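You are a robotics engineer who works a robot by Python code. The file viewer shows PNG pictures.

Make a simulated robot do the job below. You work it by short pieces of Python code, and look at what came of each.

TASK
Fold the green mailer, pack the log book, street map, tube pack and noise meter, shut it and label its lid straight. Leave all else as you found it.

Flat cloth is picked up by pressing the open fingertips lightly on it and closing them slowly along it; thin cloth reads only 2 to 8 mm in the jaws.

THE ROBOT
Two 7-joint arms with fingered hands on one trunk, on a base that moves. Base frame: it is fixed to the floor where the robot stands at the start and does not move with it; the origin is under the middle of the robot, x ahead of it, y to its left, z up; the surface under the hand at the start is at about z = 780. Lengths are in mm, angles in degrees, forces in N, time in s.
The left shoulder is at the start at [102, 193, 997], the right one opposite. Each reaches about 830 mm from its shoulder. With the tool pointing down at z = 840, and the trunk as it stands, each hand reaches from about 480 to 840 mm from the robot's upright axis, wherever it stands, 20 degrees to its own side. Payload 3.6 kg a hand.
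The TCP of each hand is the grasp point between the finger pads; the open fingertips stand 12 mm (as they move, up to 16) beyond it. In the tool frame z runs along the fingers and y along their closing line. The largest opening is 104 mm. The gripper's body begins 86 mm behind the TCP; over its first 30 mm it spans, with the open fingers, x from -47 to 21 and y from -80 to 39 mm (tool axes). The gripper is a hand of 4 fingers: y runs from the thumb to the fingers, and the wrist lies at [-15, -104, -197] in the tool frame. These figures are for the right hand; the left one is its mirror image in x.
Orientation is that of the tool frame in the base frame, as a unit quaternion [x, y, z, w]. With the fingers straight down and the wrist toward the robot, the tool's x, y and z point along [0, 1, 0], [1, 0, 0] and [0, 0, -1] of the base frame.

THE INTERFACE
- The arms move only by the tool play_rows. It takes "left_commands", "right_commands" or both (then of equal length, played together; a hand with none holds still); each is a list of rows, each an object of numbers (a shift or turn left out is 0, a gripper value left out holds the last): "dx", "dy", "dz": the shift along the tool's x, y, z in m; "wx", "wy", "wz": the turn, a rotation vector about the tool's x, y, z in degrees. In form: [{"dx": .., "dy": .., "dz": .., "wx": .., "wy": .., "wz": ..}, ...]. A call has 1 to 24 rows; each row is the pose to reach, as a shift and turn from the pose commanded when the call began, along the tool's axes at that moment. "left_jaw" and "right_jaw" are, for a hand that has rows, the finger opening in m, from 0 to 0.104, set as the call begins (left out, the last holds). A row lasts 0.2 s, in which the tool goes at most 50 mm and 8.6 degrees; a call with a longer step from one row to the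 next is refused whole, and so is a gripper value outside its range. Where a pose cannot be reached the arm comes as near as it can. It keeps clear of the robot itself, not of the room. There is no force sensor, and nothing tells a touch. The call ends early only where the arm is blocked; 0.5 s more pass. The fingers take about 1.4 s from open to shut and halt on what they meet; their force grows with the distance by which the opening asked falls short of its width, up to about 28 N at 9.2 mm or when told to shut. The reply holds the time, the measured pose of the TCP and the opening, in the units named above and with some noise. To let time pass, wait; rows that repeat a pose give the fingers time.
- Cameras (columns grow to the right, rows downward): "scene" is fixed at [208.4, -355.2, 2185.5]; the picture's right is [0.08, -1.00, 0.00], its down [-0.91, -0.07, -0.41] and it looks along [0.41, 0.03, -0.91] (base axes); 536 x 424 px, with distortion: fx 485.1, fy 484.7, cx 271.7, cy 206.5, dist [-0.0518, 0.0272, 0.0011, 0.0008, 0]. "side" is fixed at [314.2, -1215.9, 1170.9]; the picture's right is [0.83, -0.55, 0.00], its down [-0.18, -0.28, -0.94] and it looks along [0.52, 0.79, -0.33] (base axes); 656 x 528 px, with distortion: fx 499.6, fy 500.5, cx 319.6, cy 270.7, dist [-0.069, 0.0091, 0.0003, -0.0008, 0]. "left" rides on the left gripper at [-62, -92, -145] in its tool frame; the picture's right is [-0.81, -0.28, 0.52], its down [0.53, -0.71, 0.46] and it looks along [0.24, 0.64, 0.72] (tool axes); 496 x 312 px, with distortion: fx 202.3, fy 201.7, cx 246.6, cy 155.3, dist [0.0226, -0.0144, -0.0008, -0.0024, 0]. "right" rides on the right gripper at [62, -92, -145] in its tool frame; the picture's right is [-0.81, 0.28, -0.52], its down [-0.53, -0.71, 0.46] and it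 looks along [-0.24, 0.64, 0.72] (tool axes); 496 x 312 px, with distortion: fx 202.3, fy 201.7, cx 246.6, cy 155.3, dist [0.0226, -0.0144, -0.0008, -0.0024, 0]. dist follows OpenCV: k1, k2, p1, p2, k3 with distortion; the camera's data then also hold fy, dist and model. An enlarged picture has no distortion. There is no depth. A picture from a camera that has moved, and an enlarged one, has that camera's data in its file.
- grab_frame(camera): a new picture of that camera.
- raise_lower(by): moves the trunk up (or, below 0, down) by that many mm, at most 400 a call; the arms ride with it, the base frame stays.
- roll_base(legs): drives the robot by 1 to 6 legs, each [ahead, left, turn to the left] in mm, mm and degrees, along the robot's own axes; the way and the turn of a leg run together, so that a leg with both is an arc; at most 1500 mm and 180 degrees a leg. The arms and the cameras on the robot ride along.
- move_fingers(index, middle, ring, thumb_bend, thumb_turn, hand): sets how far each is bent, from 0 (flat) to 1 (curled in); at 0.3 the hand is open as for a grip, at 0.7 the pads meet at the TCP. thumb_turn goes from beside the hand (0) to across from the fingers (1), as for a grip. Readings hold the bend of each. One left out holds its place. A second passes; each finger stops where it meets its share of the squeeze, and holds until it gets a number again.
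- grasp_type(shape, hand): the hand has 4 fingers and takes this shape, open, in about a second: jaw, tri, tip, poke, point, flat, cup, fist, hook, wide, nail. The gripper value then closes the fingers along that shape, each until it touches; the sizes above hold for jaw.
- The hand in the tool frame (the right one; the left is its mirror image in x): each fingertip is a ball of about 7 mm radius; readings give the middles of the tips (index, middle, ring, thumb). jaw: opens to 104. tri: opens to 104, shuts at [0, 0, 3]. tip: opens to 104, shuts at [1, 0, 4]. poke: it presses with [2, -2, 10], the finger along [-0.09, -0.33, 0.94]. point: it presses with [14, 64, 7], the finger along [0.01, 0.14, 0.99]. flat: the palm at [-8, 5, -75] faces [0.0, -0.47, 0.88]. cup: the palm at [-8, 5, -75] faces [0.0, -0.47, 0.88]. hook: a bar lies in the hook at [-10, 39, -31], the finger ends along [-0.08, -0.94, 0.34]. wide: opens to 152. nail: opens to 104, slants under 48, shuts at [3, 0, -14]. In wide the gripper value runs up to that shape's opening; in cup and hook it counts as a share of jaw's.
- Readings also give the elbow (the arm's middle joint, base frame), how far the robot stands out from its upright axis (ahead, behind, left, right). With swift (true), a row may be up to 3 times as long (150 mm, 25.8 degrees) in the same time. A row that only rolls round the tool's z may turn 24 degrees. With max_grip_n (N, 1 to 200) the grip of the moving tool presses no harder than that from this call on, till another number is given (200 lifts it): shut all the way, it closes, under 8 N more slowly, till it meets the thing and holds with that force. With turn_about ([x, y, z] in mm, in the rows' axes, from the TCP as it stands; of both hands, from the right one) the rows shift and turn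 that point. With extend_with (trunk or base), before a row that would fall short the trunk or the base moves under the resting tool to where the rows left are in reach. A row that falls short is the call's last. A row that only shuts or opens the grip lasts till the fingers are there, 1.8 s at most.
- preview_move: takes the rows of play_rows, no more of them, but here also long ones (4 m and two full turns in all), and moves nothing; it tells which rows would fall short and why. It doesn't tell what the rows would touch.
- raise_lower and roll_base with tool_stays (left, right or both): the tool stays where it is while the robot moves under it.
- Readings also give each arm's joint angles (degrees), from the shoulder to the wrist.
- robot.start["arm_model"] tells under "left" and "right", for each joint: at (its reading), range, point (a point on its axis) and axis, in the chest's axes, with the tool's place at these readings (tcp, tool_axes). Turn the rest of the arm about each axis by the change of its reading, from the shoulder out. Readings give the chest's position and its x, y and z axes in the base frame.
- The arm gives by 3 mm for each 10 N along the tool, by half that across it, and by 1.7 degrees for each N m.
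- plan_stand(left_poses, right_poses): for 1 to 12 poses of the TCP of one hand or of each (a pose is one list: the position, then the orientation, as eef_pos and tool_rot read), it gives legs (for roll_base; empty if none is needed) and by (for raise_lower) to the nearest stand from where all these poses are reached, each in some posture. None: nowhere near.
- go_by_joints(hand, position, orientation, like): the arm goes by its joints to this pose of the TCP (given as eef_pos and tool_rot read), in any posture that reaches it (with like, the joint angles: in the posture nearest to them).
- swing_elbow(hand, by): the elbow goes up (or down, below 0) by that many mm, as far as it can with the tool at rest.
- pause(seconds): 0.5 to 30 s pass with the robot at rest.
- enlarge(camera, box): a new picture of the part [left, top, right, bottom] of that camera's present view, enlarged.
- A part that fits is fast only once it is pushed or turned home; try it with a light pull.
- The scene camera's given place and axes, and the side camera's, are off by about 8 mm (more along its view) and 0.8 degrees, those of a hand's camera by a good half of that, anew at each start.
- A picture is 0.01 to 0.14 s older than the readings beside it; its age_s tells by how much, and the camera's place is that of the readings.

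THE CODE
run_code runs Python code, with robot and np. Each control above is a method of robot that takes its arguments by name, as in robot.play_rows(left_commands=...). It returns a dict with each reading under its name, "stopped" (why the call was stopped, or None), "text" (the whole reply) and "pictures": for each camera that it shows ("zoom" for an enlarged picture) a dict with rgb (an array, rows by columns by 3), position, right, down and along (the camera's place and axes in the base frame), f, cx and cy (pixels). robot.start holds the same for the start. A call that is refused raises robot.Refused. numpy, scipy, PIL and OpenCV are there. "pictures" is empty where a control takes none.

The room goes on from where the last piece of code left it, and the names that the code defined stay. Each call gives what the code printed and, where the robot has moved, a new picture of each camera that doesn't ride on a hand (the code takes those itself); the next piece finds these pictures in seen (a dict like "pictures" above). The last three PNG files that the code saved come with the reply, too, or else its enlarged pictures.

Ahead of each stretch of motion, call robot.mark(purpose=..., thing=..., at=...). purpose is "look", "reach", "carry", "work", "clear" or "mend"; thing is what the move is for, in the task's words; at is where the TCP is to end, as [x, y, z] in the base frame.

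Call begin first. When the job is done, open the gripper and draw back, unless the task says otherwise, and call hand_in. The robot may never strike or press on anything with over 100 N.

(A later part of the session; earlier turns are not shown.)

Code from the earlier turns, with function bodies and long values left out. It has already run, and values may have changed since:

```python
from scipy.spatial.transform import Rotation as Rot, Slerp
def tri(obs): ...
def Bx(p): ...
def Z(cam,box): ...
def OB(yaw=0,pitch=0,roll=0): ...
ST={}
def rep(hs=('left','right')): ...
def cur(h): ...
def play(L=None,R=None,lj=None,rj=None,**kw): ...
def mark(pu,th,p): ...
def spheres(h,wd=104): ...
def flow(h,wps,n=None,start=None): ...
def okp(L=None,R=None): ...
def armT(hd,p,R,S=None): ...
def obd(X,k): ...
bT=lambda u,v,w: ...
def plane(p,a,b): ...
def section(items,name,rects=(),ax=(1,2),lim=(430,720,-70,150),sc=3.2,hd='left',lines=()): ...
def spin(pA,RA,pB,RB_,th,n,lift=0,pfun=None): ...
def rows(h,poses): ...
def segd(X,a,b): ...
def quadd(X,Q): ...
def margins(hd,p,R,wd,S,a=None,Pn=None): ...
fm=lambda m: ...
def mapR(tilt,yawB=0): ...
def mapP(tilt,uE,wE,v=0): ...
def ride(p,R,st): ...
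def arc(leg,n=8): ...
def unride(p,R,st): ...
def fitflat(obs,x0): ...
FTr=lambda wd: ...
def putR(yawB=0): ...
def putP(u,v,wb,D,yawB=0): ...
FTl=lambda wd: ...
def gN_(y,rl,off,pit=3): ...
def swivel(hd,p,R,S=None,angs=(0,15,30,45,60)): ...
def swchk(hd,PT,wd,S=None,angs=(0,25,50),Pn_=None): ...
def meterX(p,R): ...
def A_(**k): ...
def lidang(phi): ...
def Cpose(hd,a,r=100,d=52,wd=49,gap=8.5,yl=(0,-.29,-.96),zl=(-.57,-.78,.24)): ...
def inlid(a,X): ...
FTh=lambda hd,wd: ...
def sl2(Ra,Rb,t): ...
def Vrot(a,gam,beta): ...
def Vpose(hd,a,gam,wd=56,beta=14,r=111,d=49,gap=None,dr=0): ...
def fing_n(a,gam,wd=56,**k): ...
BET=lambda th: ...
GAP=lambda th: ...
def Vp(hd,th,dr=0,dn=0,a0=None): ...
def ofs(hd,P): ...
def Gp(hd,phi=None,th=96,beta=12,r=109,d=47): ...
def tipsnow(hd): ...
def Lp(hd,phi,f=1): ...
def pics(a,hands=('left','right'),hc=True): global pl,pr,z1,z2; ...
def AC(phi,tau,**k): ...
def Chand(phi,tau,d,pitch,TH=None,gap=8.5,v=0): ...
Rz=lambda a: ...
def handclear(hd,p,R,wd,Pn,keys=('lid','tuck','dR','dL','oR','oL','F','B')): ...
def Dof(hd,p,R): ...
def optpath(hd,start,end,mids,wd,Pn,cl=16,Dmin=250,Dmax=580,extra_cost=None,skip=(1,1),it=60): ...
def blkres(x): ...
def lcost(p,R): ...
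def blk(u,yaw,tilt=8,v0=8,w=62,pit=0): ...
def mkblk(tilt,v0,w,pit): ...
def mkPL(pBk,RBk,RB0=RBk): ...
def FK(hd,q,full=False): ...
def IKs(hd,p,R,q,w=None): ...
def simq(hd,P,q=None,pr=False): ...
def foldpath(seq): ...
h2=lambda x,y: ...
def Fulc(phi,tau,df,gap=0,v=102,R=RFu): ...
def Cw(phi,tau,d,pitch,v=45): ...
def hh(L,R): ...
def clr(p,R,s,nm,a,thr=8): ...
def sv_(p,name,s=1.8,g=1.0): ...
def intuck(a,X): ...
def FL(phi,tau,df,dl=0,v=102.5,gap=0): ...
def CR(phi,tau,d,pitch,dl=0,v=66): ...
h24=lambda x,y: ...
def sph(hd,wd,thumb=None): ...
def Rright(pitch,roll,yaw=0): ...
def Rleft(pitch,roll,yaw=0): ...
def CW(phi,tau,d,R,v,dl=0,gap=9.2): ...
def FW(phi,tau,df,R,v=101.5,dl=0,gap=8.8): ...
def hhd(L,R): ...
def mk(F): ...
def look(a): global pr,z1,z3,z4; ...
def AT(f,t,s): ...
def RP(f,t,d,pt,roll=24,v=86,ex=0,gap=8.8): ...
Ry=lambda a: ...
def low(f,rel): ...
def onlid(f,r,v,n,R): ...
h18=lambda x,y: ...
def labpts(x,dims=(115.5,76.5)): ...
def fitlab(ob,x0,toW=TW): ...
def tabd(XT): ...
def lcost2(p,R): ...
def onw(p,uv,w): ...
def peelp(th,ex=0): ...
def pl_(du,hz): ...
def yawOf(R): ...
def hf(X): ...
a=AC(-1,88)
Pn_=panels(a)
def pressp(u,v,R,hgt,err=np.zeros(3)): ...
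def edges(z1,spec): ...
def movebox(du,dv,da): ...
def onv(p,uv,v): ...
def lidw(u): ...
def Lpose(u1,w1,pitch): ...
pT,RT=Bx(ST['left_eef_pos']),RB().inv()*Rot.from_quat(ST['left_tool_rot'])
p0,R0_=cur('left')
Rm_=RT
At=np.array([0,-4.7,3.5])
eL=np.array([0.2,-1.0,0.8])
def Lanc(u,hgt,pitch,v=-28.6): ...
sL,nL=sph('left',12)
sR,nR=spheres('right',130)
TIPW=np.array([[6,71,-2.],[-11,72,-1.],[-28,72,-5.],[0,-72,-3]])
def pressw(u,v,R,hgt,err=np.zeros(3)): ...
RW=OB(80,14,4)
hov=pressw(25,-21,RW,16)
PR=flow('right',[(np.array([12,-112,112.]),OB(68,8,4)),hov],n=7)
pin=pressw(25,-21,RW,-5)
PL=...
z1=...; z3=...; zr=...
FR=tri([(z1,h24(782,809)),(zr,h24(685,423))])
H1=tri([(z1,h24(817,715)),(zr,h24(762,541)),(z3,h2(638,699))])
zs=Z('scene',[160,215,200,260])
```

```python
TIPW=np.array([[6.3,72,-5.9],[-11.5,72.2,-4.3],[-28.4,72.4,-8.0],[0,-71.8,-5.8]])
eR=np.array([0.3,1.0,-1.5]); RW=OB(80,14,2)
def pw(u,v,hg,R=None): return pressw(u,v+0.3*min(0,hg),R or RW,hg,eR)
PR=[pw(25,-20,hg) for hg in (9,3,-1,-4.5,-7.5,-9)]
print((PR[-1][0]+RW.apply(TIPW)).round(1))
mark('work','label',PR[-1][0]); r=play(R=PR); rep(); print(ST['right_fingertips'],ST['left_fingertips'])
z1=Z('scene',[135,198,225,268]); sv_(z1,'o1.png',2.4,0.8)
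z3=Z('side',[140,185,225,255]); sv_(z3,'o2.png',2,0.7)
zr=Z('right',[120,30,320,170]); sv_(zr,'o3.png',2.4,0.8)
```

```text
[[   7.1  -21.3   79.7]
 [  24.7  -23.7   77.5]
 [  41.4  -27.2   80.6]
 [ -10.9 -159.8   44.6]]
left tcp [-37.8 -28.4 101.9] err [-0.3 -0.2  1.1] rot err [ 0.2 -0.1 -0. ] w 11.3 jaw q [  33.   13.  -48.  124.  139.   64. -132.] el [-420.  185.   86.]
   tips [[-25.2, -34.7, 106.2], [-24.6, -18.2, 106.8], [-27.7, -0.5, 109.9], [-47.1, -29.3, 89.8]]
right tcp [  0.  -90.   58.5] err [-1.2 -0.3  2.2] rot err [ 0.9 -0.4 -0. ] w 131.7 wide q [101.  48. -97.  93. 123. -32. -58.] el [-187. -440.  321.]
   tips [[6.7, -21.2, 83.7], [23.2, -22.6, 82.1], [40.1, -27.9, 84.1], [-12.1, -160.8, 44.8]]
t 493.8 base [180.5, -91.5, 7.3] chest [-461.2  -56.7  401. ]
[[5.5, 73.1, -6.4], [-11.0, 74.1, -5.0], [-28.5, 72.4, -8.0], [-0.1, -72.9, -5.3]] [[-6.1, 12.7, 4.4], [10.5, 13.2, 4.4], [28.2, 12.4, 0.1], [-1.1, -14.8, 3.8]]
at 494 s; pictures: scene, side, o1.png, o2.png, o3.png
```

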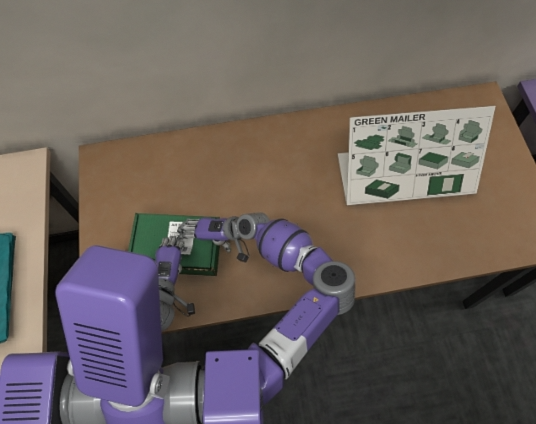

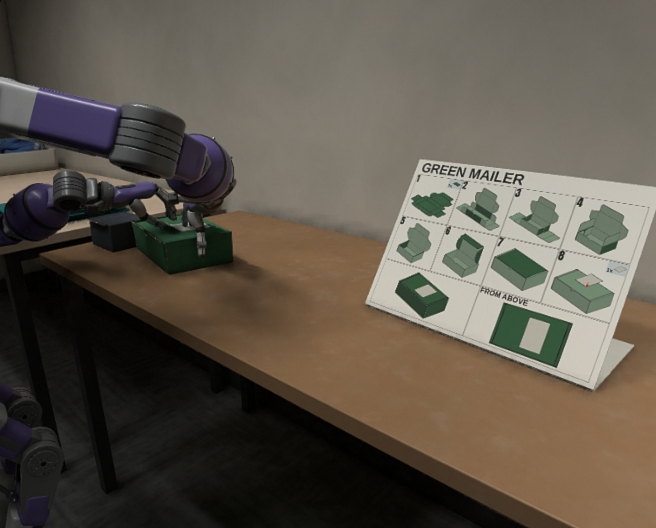

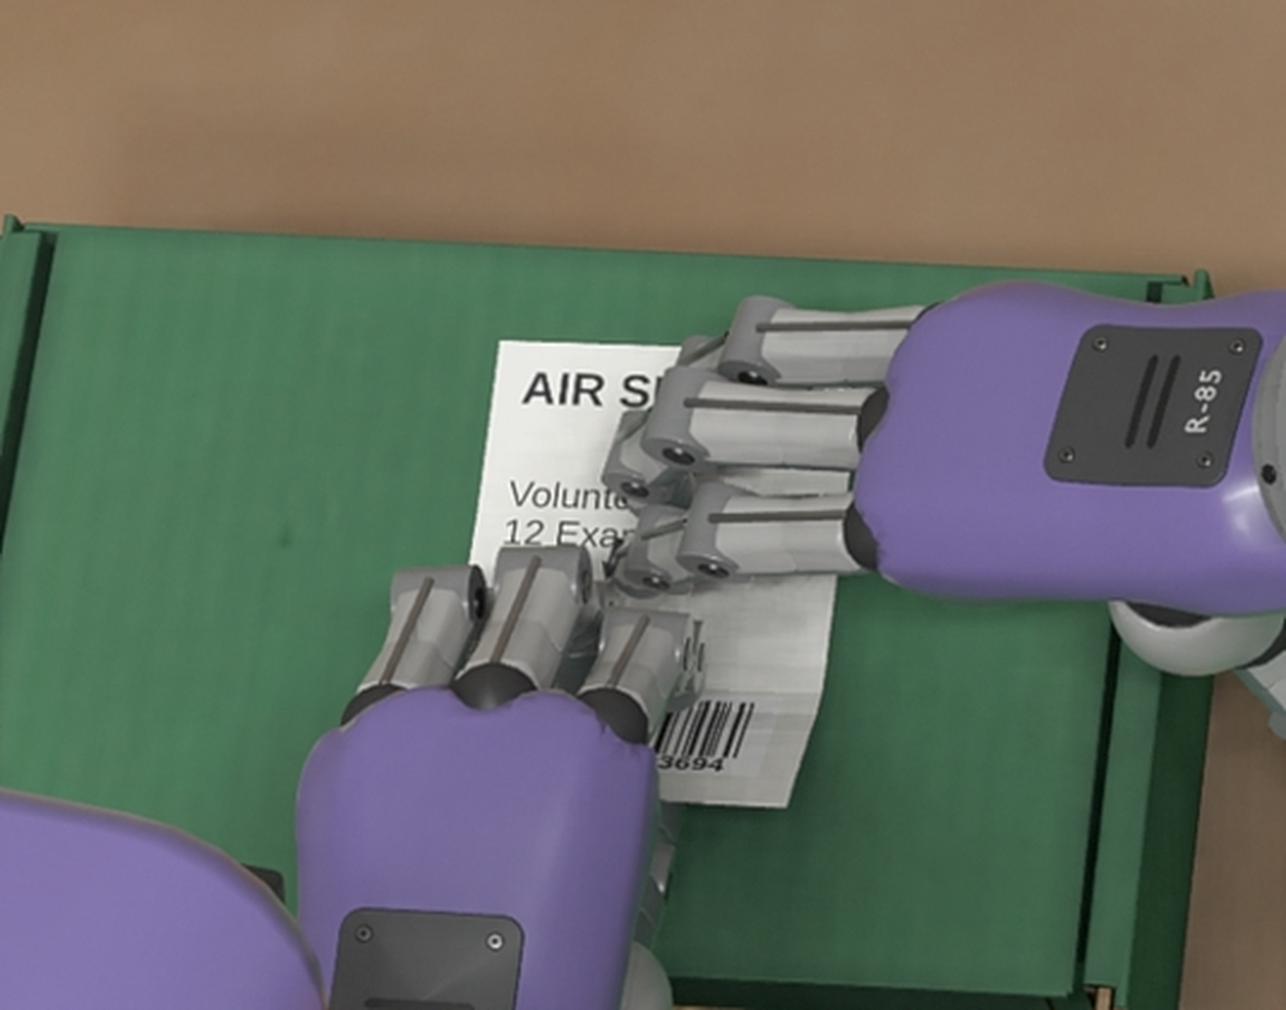

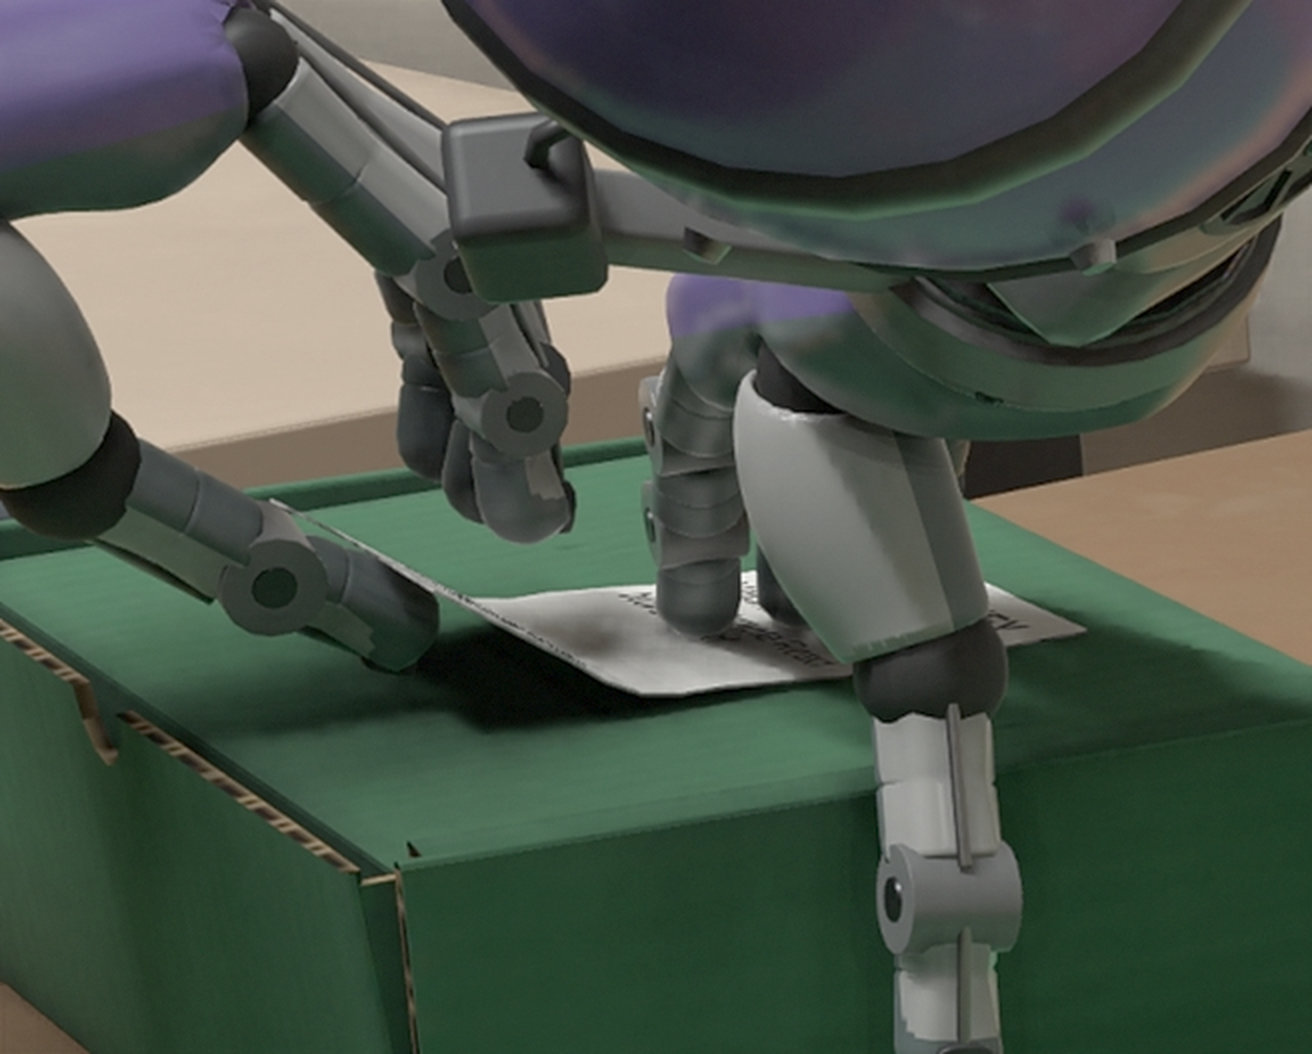

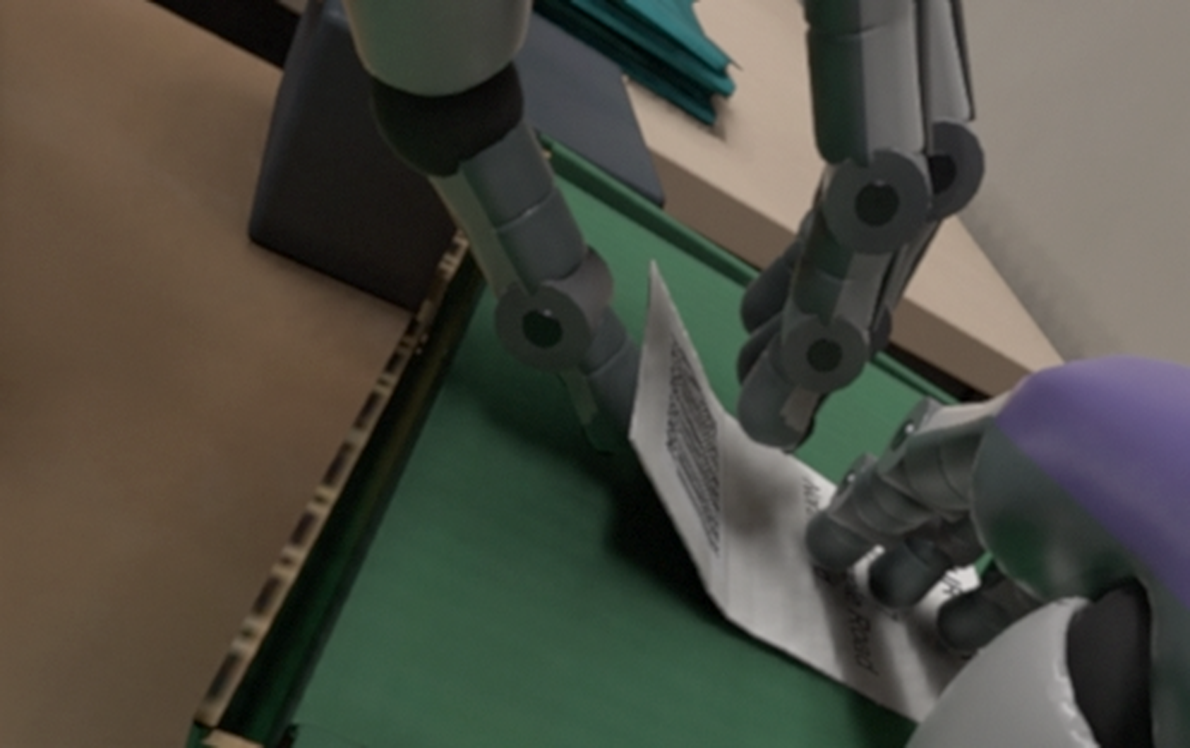

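```python
PL=[Lanc(*x,v=-28.8) for x in [(-39.3,18,34.5),(-40.5,16.8,31),(-42.3,15.8,27.5),(-45,15.3,24)]]
cr=cur('right'); print([hh(l,cr) for l in PL],[round(handclear('left',p,R,12,Pn_),1) for p,R in PL])
if okp(L=PL):
    mark('work','label',PL[-1][0]); r=play(L=PL); rep(); print(ST['right_fingertips'],ST['left_fingertips'])
    z1=Z('scene',[135,198,225,268]); sv_(z1,'o1.png',2.4,0.8)
    z3=Z('side',[140,185,225,255]); sv_(z3,'o2.png',2,0.7)
    zh=Z('left',[190,140,390,280]); sv_(zh,'o3.png',2.4,0.7)
```

```text
['ix0/ix1:14', 'ix0/ix1:14', 'ix1/ix2:14', 'ix1/ix2:15'] [np.float64(4.0), np.float64(3.3), np.float64(2.8), np.float64(2.8)]
['every row is in reach']
left tcp [-41.7 -27.3  96.6] err [0.7 0.6 0.3] rot err [-0.   0.1 -0. ] w 10.8 jaw q [  41.   11.  -47.  126.  156.   81. -139.] el [-377.  183.   95.]
   tips [[-28.3, -33.6, 97.7], [-27.7, -17.0, 98.0], [-29.9, 0.7, 101.8], [-53.2, -26.8, 88.2]]
right tcp [  0.7 -88.6  59.3] err [-0.6  1.1  3. ] rot err [ 1.2 -0.7  0.1] w 129.3 wide q [100.  48. -96.  93. 124. -32. -59.] el [-190. -438.  321.]
   tips [[6.1, -21.2, 82.9], [23.8, -20.3, 82.9], [40.5, -26.6, 85.4], [-11.3, -159.3, 45.1]]
t 495.1 base [180.6, -91.4, 7.3] chest [-461.2  -56.6  400.7]
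[[6.3, 71.2, -4.8], [-11.0, 74.9, -4.2], [-28.5, 72.4, -8.0], [-0.1, -72.9, -5.3]] [[-6.1, 12.7, 4.4], [10.5, 13.2, 4.4], [28.2, 12.4, 0.1], [0.3, -14.0, 3.0]]
at 495 s; pictures: scene, side, o1.png, o2.png, o3.png
```

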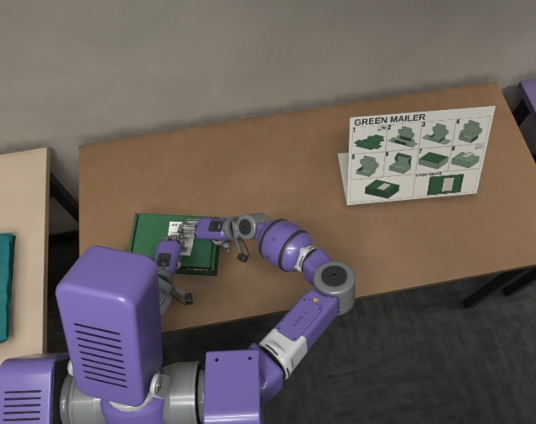

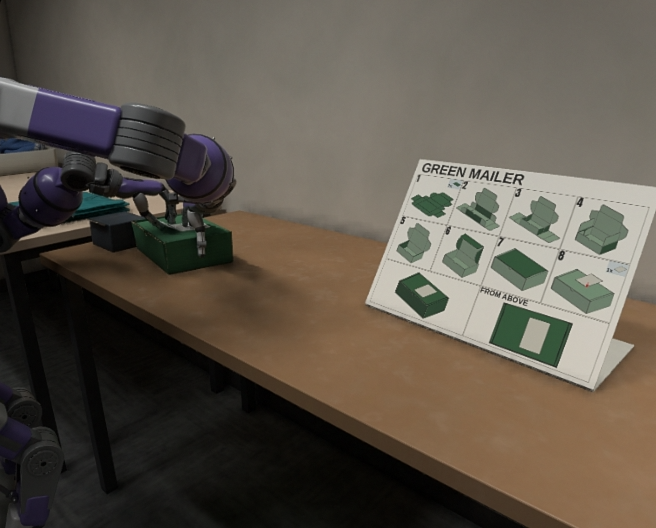

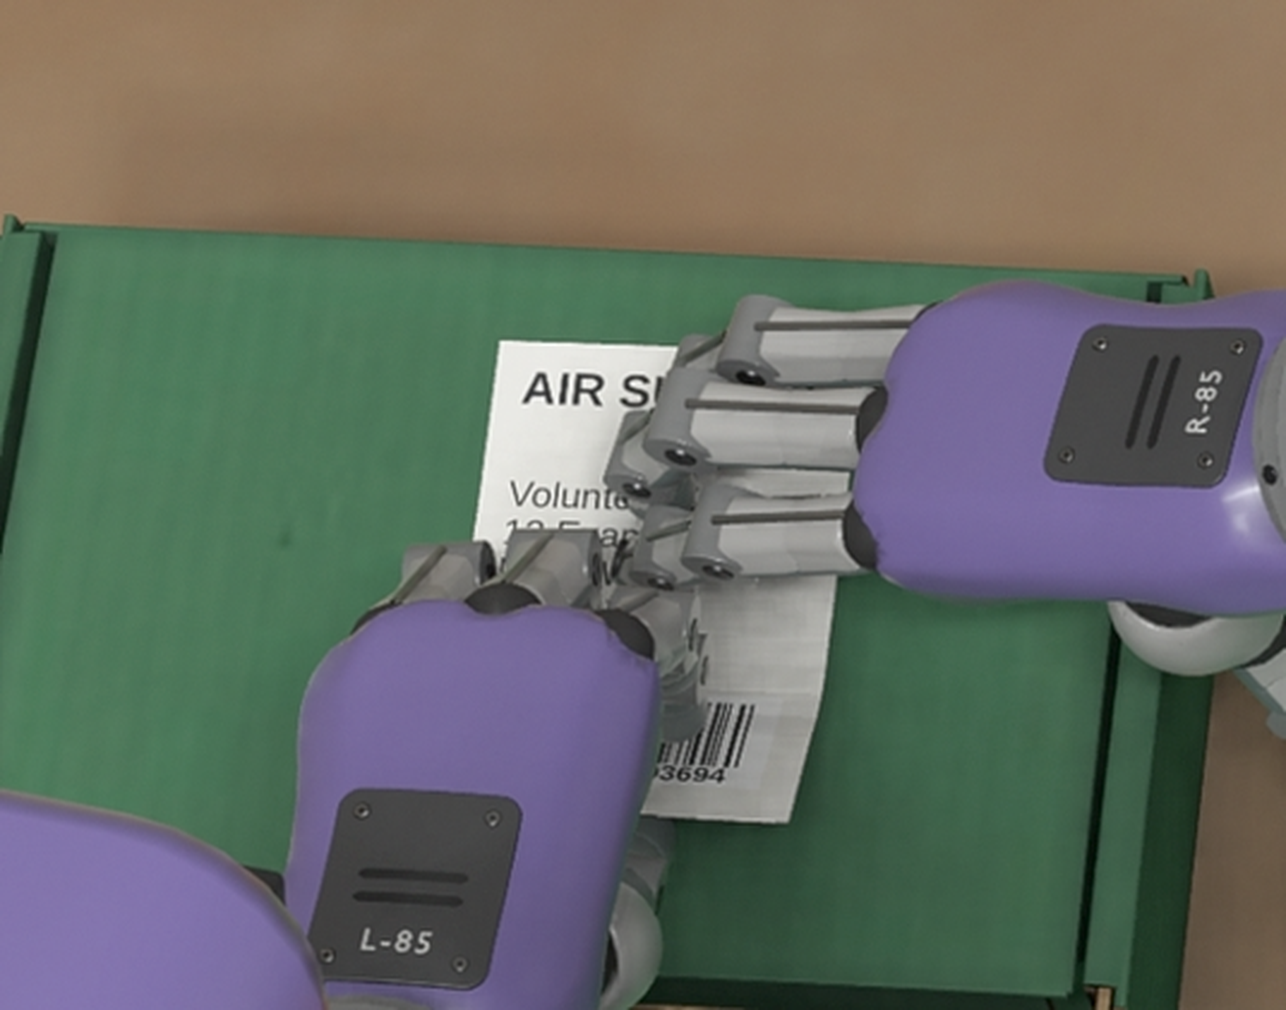

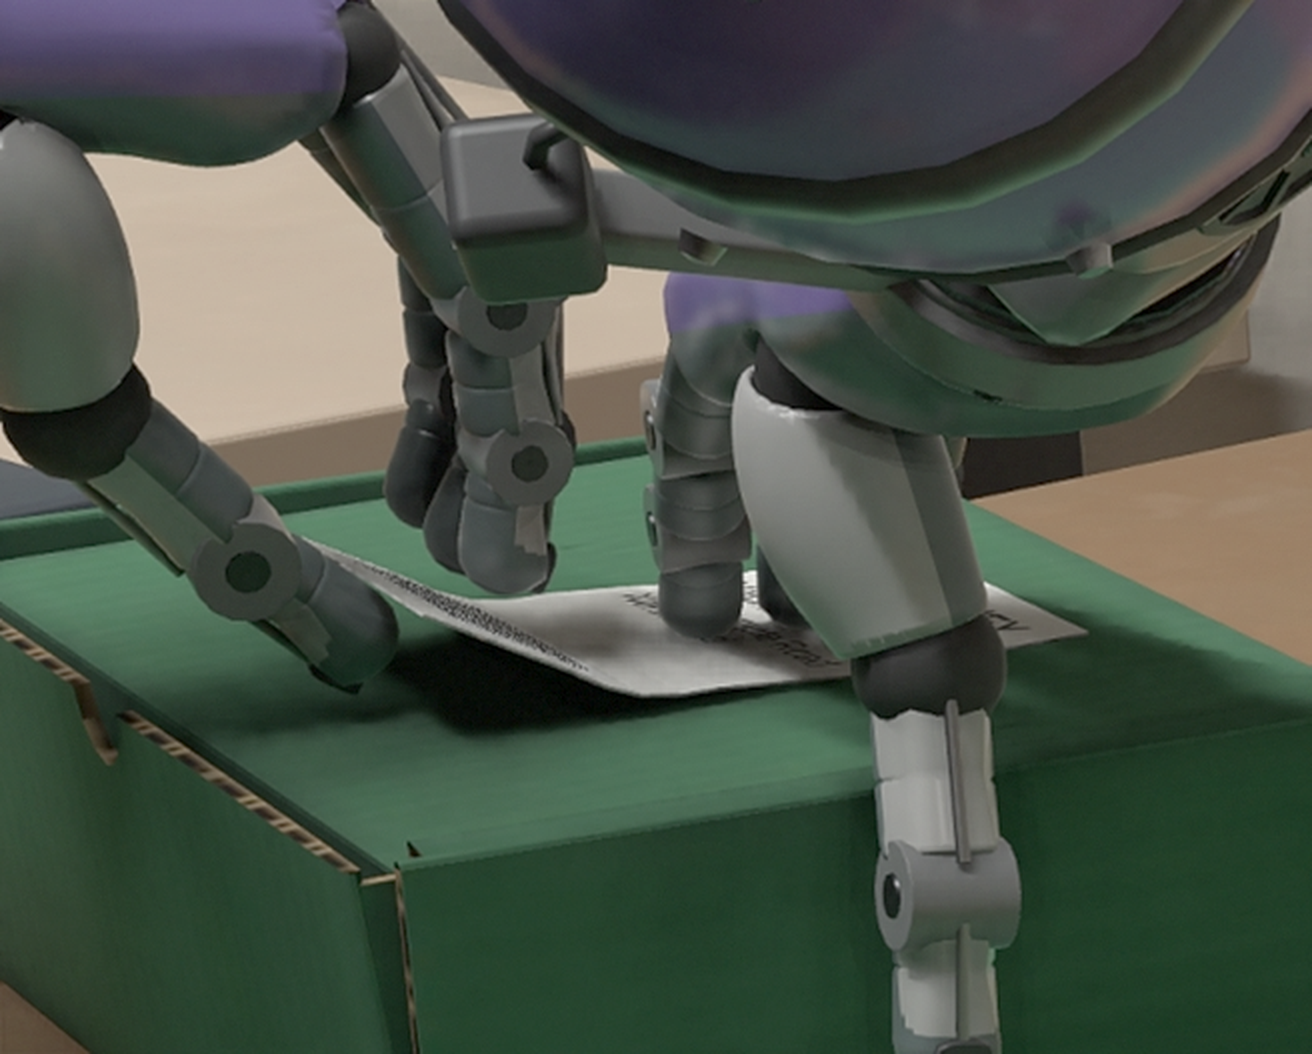

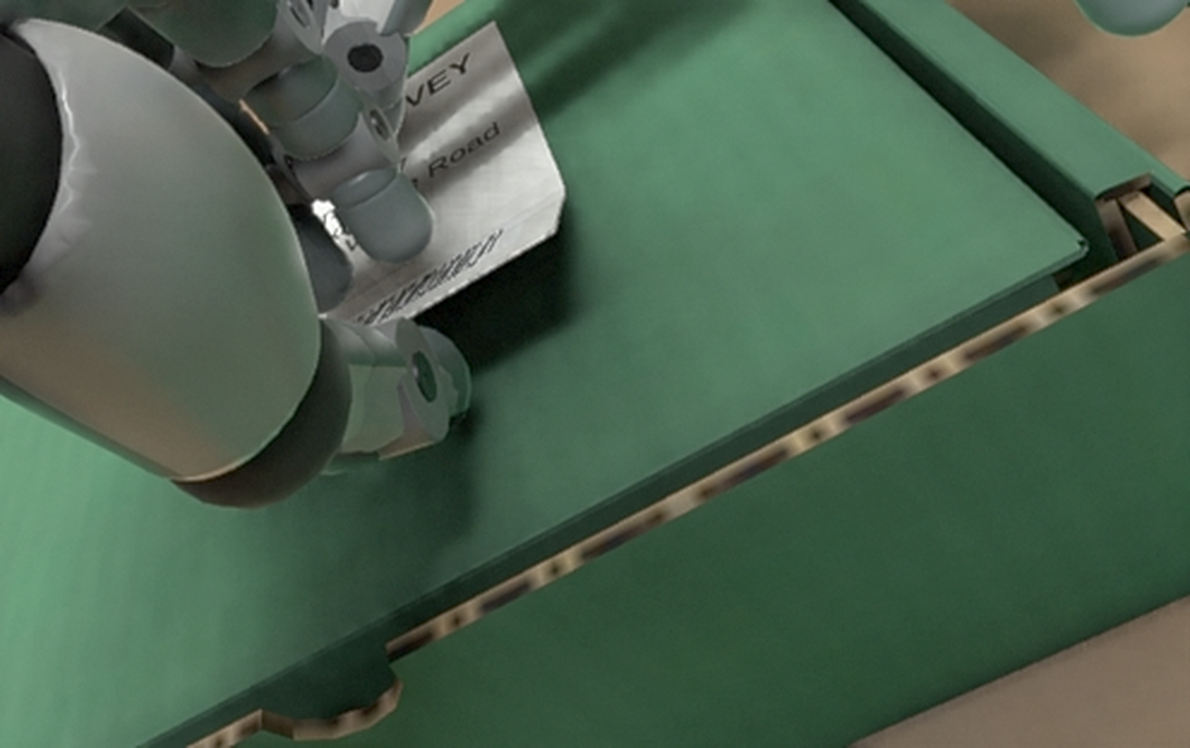

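```python
PL=[Lanc(*x,v=-28.8) for x in [(-48,15.5,24),(-52,16,25),(-57,17,26.5),(-63,19.5,28.5)]]
print([round(handclear('left',p,R,12,Pn_),1) for p,R in PL])
mark('clear','label',PL[-1][0]); r=play(L=PL); rep(); print(ST['right_fingertips'],ST['left_fingertips'])
z1=Z('scene',[135,198,225,268]); sv_(z1,'o1.png',2.4,0.8)
z3=Z('side',[140,185,225,255]); sv_(z3,'o2.png',2,0.7)
zh=Z('left',[190,110,390,250]); sv_(zh,'o3.png',2.4,0.7)
```

```text
[np.float64(3.1), np.float64(3.5), np.float64(4.4), np.float64(6.7)]
left tcp [-60.5 -28.2 103.1] err [ 0.2 -0.3  2.4] rot err [ 0.1  0.2 -0.1] w 10.8 jaw q [  37.   14.  -50.  130.  150.   78. -137.] el [-401.  191.   89.]
   tips [[-47.3, -34.5, 105.2], [-46.7, -17.9, 105.6], [-49.2, -0.2, 109.3], [-71.4, -27.7, 93.8]]
right tcp [  1.4 -87.7  60.9] err [0.2 2.  4.6] rot err [ 1.2 -0.7  0.1] w 129.9 wide q [100.  48. -96.  93. 124. -32. -59.] el [-189. -443.  322.]
   tips [[6.8, -20.3, 84.5], [24.2, -20.9, 84.4], [41.3, -25.7, 87.0], [-10.6, -158.4, 46.7]]
t 496.4 base [180.5, -91.4, 7.3] chest [-461.2  -56.4  400.7]
[[6.3, 71.2, -4.8], [-11.0, 73.5, -4.5], [-28.5, 72.4, -8.0], [-0.1, -72.9, -5.3]] [[-6.1, 12.7, 4.4], [10.5, 13.2, 4.4], [28.2, 12.4, 0.1], [0.3, -14.0, 3.0]]
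at 496 s; pictures: scene, side, o1.png, o2.png, o3.png
```

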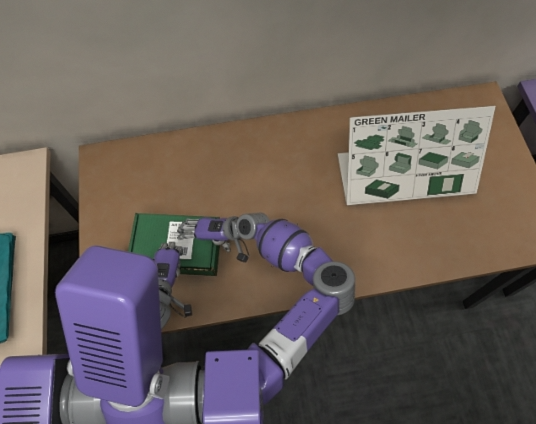

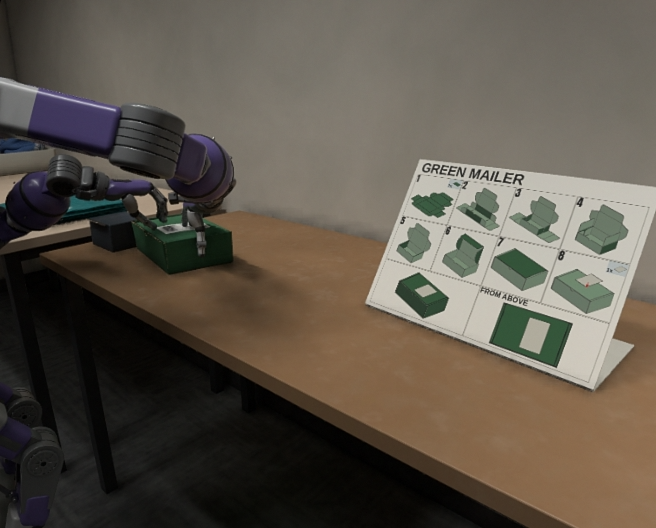

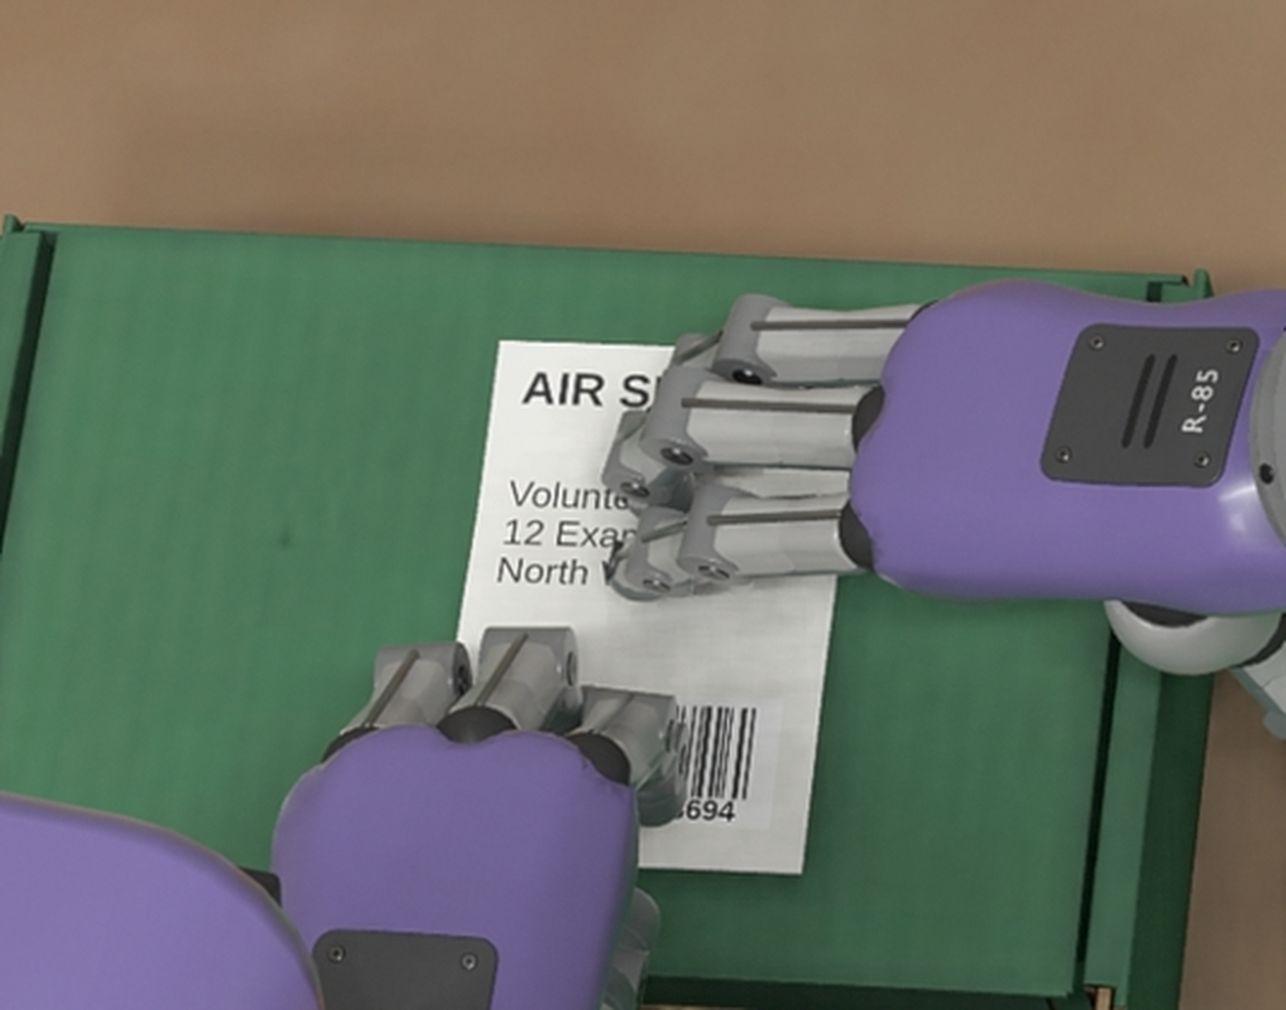

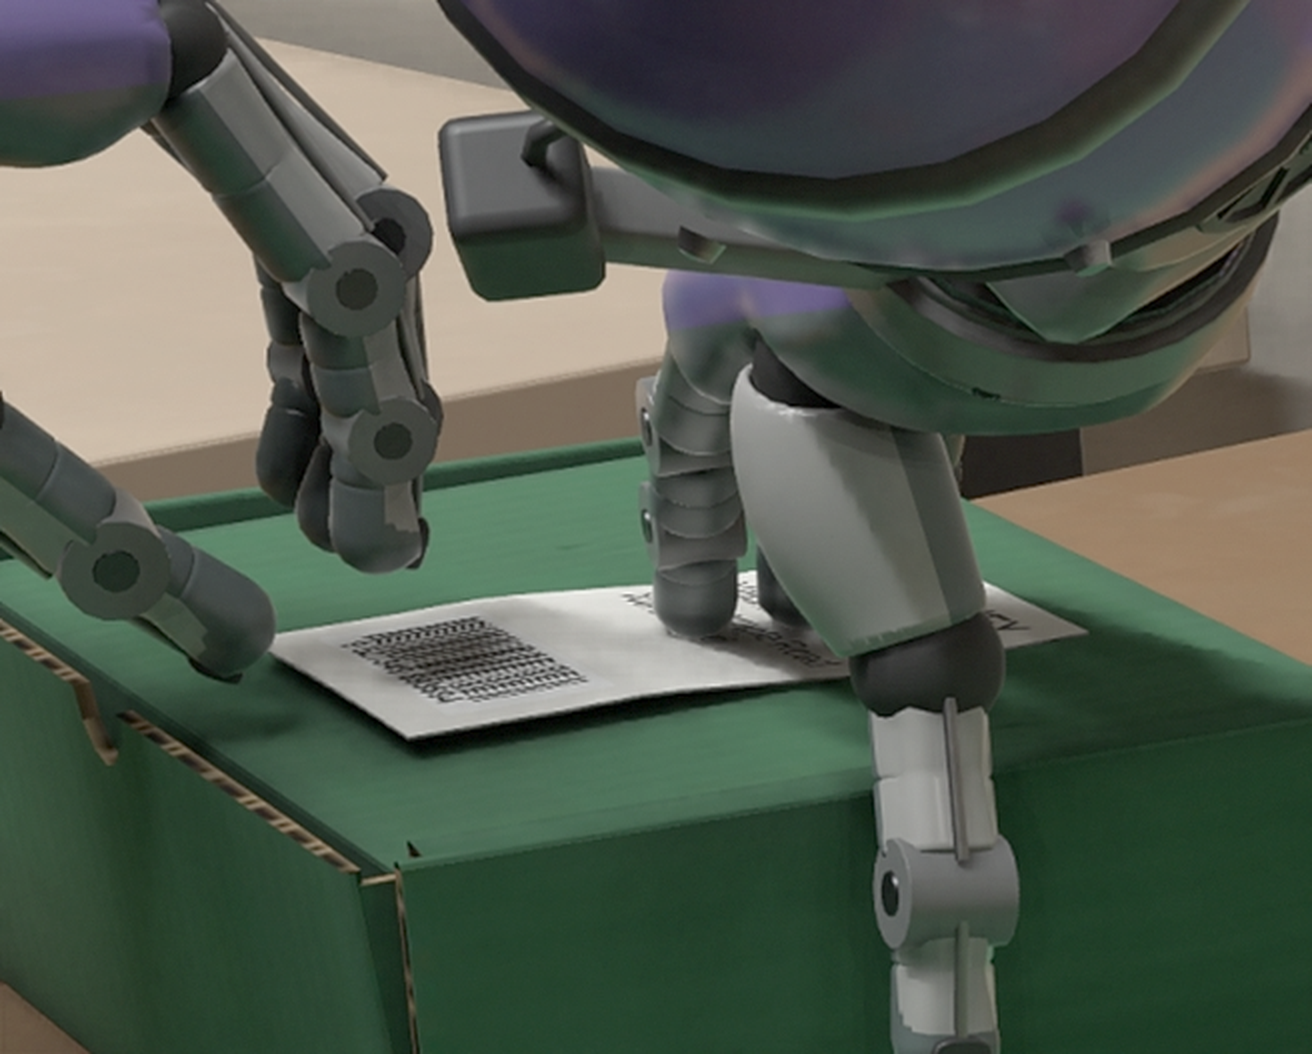

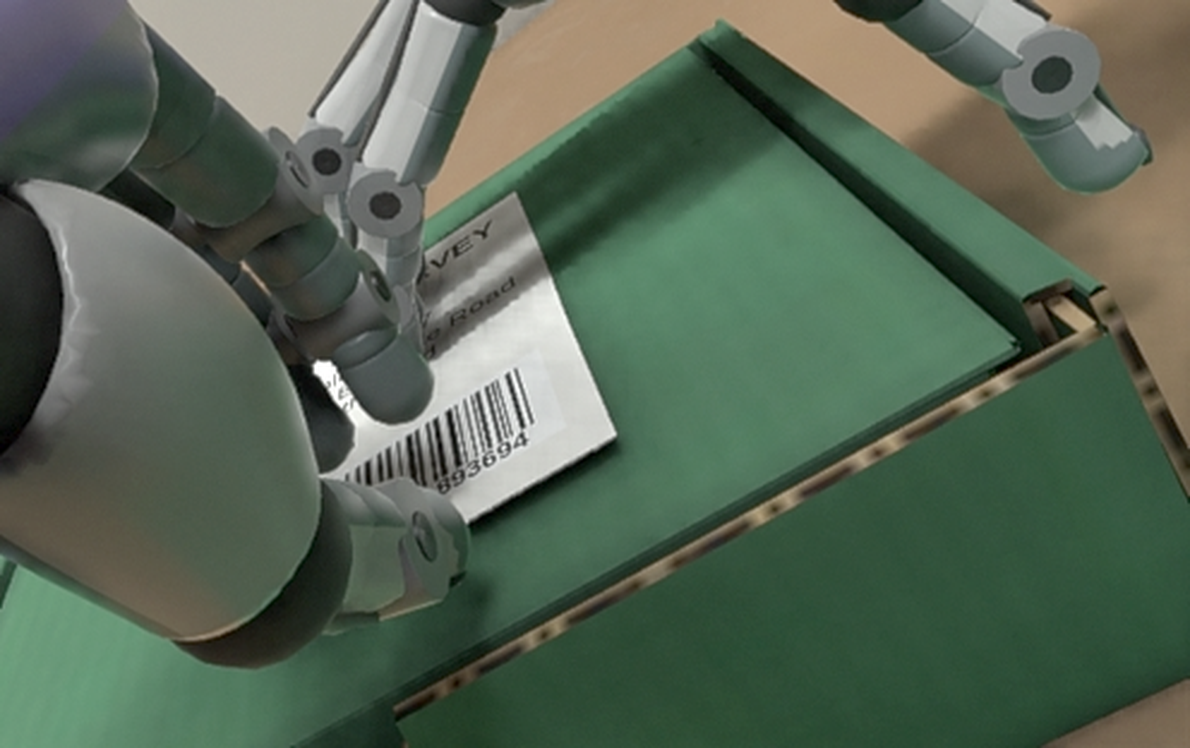

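```python
edges(z1,[('left',[(499,341),(458,636)],78),('right',[(835,580),(801,873)],78),('far',[(499,341),(670,347)],78.5),('front',[(642,868),(801,873)],78),('back',[(60,227),(1170,275)],79)])
def sweep(seq,start,lift=9,depth=-8):
    P=[]; u0,v0,R0s=start
    for u,v,R in seq:
        P+=[pw(u0,v0,1.5,R0s),pw(u0*.75+u*.25,v0*.75+v*.25,lift,sl2(R0s,R,.25)),pw(u0*.2+u*.8,v0*.2+v*.8,lift,sl2(R0s,R,.8)),pw(u,v,1.5,R),pw(u,v,-4,R),pw(u,v,depth,R),pw(u,v,depth-0.7,R)]
        u0,v0,R0s=u,v,R
    return P
Ra=OB(80,14,1); Rb=OB(80,14,12)
for u,v,R in [(-27,-21,Ra),(-27,5,Ra),(25,5,Ra),(25,-45,Ra),(-27,-45,Ra)]:
    p=pw(u,v,-8,R); print((p[0]+R.apply(TIPW)).round(0).tolist(),clr(*p,sR,nR,a,14))
Lend=(np.array([-150,75,200.]),OB(-5,45))
PL=flow('left',[(np.array([-72,-20,128.]),OB(-1,33)),(np.array([-105,25,172.]),OB(-3,40)),Lend],n=7)
simq('left',PL,pr=True)
print([round(handclear('left',p,R,min(104,12+15*(i+1)),Pn_)) for i,(p,R) in enumerate(PL)])
```

```text
left [[58.2, 18.8, 78.0], [-7.4, 18.0, 78.0]] 0.7
right [[8.4, -57.7, 78.0], [-54.8, -58.4, 78.0]] 0.64
far [[58.0, 18.7, 78.5], [58.3, -17.2, 78.5]] 0.5
front [[-55.3, -26.2, 78.0], [-54.8, -58.4, 78.0]] 0.84
back [[79.4, 114.7, 79.0], [79.3, -119.9, 79.0]] -0.03
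[[-45.0, -22.0, 79.0], [-27.0, -24.0, 77.0], [-11.0, -28.0, 81.0], [-63.0, -160.0, 44.0]] lid/ix:-8.8 lid/md:-8.2 lid/rg:-7.4 oR/th:13.7 sR/th:13.7
[[-45.0, 4.0, 79.0], [-27.0, 2.0, 77.0], [-11.0, -2.0, 81.0], [-63.0, -134.0, 44.0]] F/th:12.0 lid/th:0.2 lid/ix:-8.8 lid/md:-8.2 lid/rg:-7.4 tuck/th:9.2 eFR/th:-6.4 dR/th:0.2 oR/th:-10.4 sR/th:-8.3 iR/th:-4.9
[[7.0, 4.0, 80.0], [25.0, 2.0, 79.0], [41.0, -2.0, 82.0], [-11.0, -134.0, 45.0]] lid/th:0.3 lid/ix:-8.6 lid/md:-8.4 lid/rg:-7.2 eFR/th:-2.5 eBR/th:6.9 dR/th:0.3 oR/th:-10.4 sR/th:-7.3 iR/th:-4.3
[[7.0, -46.0, 80.0], [25.0, -48.0, 79.0], [41.0, -52.0, 82.0], [-11.0, -184.0, 45.0]] lid/ix:-8.6 lid/md:-8.4 lid/rg:-7.2
[[-45.0, -46.0, 79.0], [-27.0, -48.0, 77.0], [-11.0, -52.0, 81.0], [-63.0, -184.0, 44.0]] lid/ix:-8.8 lid/md:-8.2 lid/rg:-7.4
[-70. -22. 124.] [  36.   15.  -51.  134.  147.   78. -136.] [-407.  201.   90.] 288
[-80. -11. 142.] [  35.   18.  -51.  139.  146.   77. -137.] [-414.  214.   91.] 267
[-91.   6. 158.] [  33.   22.  -50.  144.  146.   76. -136.] [-425.  235.   96.] 243
[-104.   24.  171.] [  31.   26.  -49.  148.  145.   74. -135.] [-439.  259.  103.] 221
[-118.   40.  182.] [  28.   31.  -47.  152.  145.   72. -134.] [-454.  282.  114.] 200
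[-133.   57.  192.] [  24.   37.  -45.  157.  144.   70. -131.] [-474.  308.  129.] 181
[-150.   75.  200.] [  19.   44.  -41.  160.  142.   66. -126.] [-498.  338.  153.] 164
[21, 36, 53, 69, 87, 106, 123]
at 496 s; pictures: none, as the robot has not moved
```

```python
Lend=(np.array([-150,75,165.]),OB(0,68))
PL=flow('left',[(np.array([-78,-20,125.]),OB(-1,38)),(np.array([-112,18,152.]),OB(0,53)),Lend],n=7)
simq('left',PL,pr=True)
print([round(handclear('left',p,R,min(104,12+15*(i+1)),Pn_)) for i,(p,R) in enumerate(PL)])
sL,nL=spheres('left',104); print([round(lcost2(p,R),1) for p,R in PL])
Rc_=OB(80,9,2)
T130=TIPW.copy(); T150=np.array([[6.3,82,-14.5],[-11.5,83,-12.5],[-28.4,83,-16.5],[0,-82,-14]])
def pwT(T,u,v,hg,R): off=R.apply(T); return np.array([u,v+0.3*min(0,hg),lidw(u)+7.3+hg])-off[1]-eR,R
def Tm(t): return T130*(1-t)+T150*t
PR=[pwT(Tm(t),u,v,hg,sl2(RW,Rc_,s)) for t,u,v,hg,s in [(0,25,-20,1,0),(.6,24,-20,9,.1),(1,19,-20,14,.3),(1,8,-20.5,16,.55),(1,-7,-21,16,.8),(1,-20,-21,14,1),(1,-27,-21,10,1)]]
print([x[0].round(1).tolist() for x in PR],cur('right')[0])
sR,nR=spheres('right',150)
out=[]
for i,(l,r_) in enumerate(zip(PL,PR)):
    sL,nL=spheres('left',min(104,12+15*(i+1))); out.append(hh(l,r_))
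print(out)
for u,v in[(-27,3),(25,3)]: print(clr(*pwT(T150,u,v,-8,Rc_),sR,nR,a,14))
okp(L=PL,R=PR)
```

```text
[-71. -24. 116.] [  34.   16.  -52.  132.  143.   74. -134.] [-416.  204.   89.] 295
[-82. -17. 129.] [  31.   19.  -54.  135.  136.   70. -130.] [-434.  218.   90.] 282
[-94.  -5. 140.] [  28.   23.  -55.  138.  128.   66. -125.] [-455.  236.   94.] 271
[-107.   12.  150.] [  24.   27.  -54.  139.  119.   62. -118.] [-478.  257.  102.] 263
[-121.   30.  156.] [  19.   32.  -54.  140.  109.   58. -109.] [-500.  280.  115.] 261
[-135.   51.  162.] [ 15.  38. -52. 140.  97.  56. -97.] [-519.  306.  133.] 262
[-150.   75.  165.] [ 11.  44. -51. 138.  85.  58. -84.] [-532.  331.  155.] 269
[13, 23, 35, 48, 60, 73, 82]
[0.0, 0.0, 0.0, 0.0, 0.0, 0.0, 0.0]
[[1.2, -87.0, 66.3], [-0.9, -92.3, 68.6], [-6.7, -96.2, 70.7], [-17.8, -97.3, 74.1], [-32.9, -98.4, 75.6], [-46.0, -98.8, 74.7], [-53.0, -98.8, 70.5]] [  1.2 -89.7  56.3]
['ix0/ix2:38', 'ix0/ix2:47', 'ix0/ix2:63', 'ix0/ix2:80', 'ix0/ix2:99', 'ix0/ix2:125', 'th0/ix0:143']
lid/ix:-7.7 lid/md:-8.1 lid/rg:-6.9 eFR/th:9.4 oR/th:5.1 sR/th:5.1 iR/th:11.5
lid/ix:-7.5 lid/md:-7.9 lid/rg:-6.9 oR/th:5.6 sR/th:5.6 iR/th:11.8
['every row is in reach']
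at 496 s; pictures: scene, side
```

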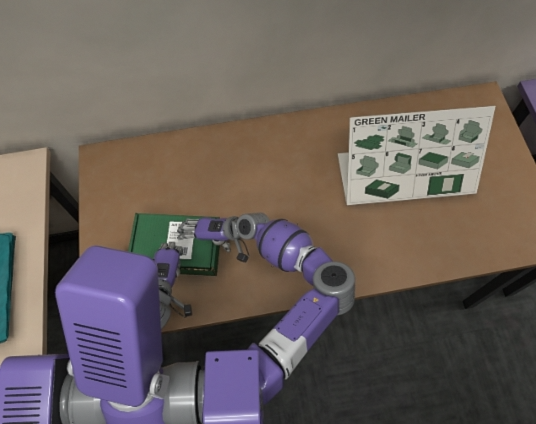

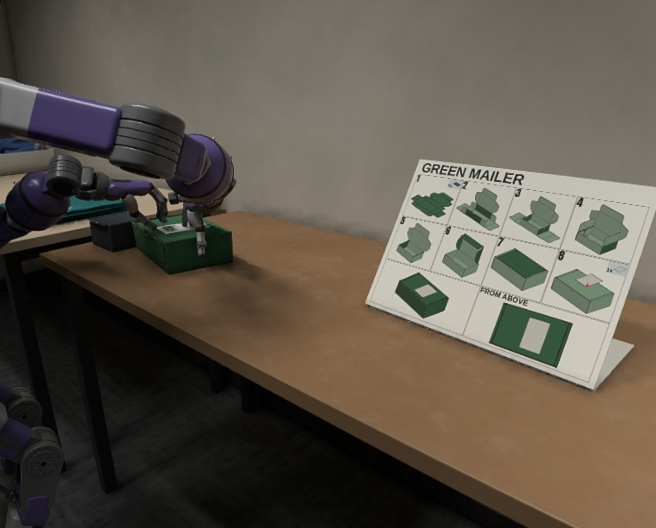

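```python
TIPW=T130; sR,nR=spheres('right',130); Rd=OB(80,-4,-4)
def pq(u,v,hg,R=None): R=R or Rd; off=R.apply(T130); return np.array([u,v,lidw(u)+7.6+hg])-off[1]-eR,R
PR=[pq(25,-21,1,RW),pq(23,-21,10,sl2(RW,Rd,.15)),pq(15,-21,15,sl2(RW,Rd,.4)),pq(2,-21,16,sl2(RW,Rd,.65)),pq(-13,-21,16,sl2(RW,Rd,.88)),pq(-24,-21,13),pq(-28,-21,6),pq(-28,-21,0),pq(-28,-21,-4.5),pq(-28,-21,-7)]
print([x[0].round(1).tolist() for x in PR],cur('right')[0])
for u,v in[(-28,-21),(-28,5),(27,5),(27,-46)]:
    p=pq(u,v,-5); print((p[0]+eR+Rd.apply(T130)).round(1).tolist())
PL=flow('left',[(np.array([-78,-20,125.]),OB(-1,38)),(np.array([-112,18,152.]),OB(0,53)),Lend],n=8)
out=[]
for i,(l,r_) in enumerate(zip(PL+[PL[-1]]*2,PR)):
    sL,nL=spheres('left',min(104,12+15*(i+1))); out.append(hh(l,r_))
print(out)
simq('right',PR[1::3],pr=True)
okp(L=PL,R=PR)
```

```text
[[1.2, -88.0, 66.6], [-0.7, -89.0, 78.7], [-8.7, -90.2, 88.7], [-21.7, -91.0, 94.8], [-36.8, -91.3, 99.4], [-47.9, -91.3, 98.8], [-51.9, -91.3, 91.7], [-51.9, -91.3, 85.7], [-51.9, -91.3, 81.2], [-51.9, -91.3, 78.7]] [  1.2 -89.7  56.3]
[[-45.6, -18.1, 79.6], [-28.0, -21.0, 79.2], [-11.6, -23.4, 84.1], [-64.3, -160.4, 90.0]]
[[-45.6, 7.9, 79.6], [-28.0, 5.0, 79.2], [-11.6, 2.6, 84.1], [-64.3, -134.4, 90.0]]
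[[9.4, 7.9, 80.8], [27.0, 5.0, 80.4], [43.4, 2.6, 85.2], [-9.3, -134.4, 91.1]]
[[9.4, -43.1, 80.8], [27.0, -46.0, 80.4], [43.4, -48.4, 85.2], [-9.3, -185.4, 91.1]]
['ix0/ix1:37', 'ix0/ix2:40', 'ix0/ix2:43', 'ix0/ix2:51', 'ix0/ix2:63', 'ix0/palm:80', 'ix0/palm:105', 'ix0/palm:134', 'ix0/palm:135', 'ix0/palm:136']
[ -1. -89.  79.] [ 108.   49. -102.   97.  118.  -32.  -49.] [-183. -440.  346.] 442
[-37. -91.  99.] [ 128.   45. -120.  110.   96.  -31.  -16.] [-169. -424.  419.] 391
[-52. -91.  86.] [ 129.   43. -124.  113.   87.  -30.   -8.] [-165. -418.  422.] 379
['every row is in reach']
at 496 s; pictures: scene, side
```

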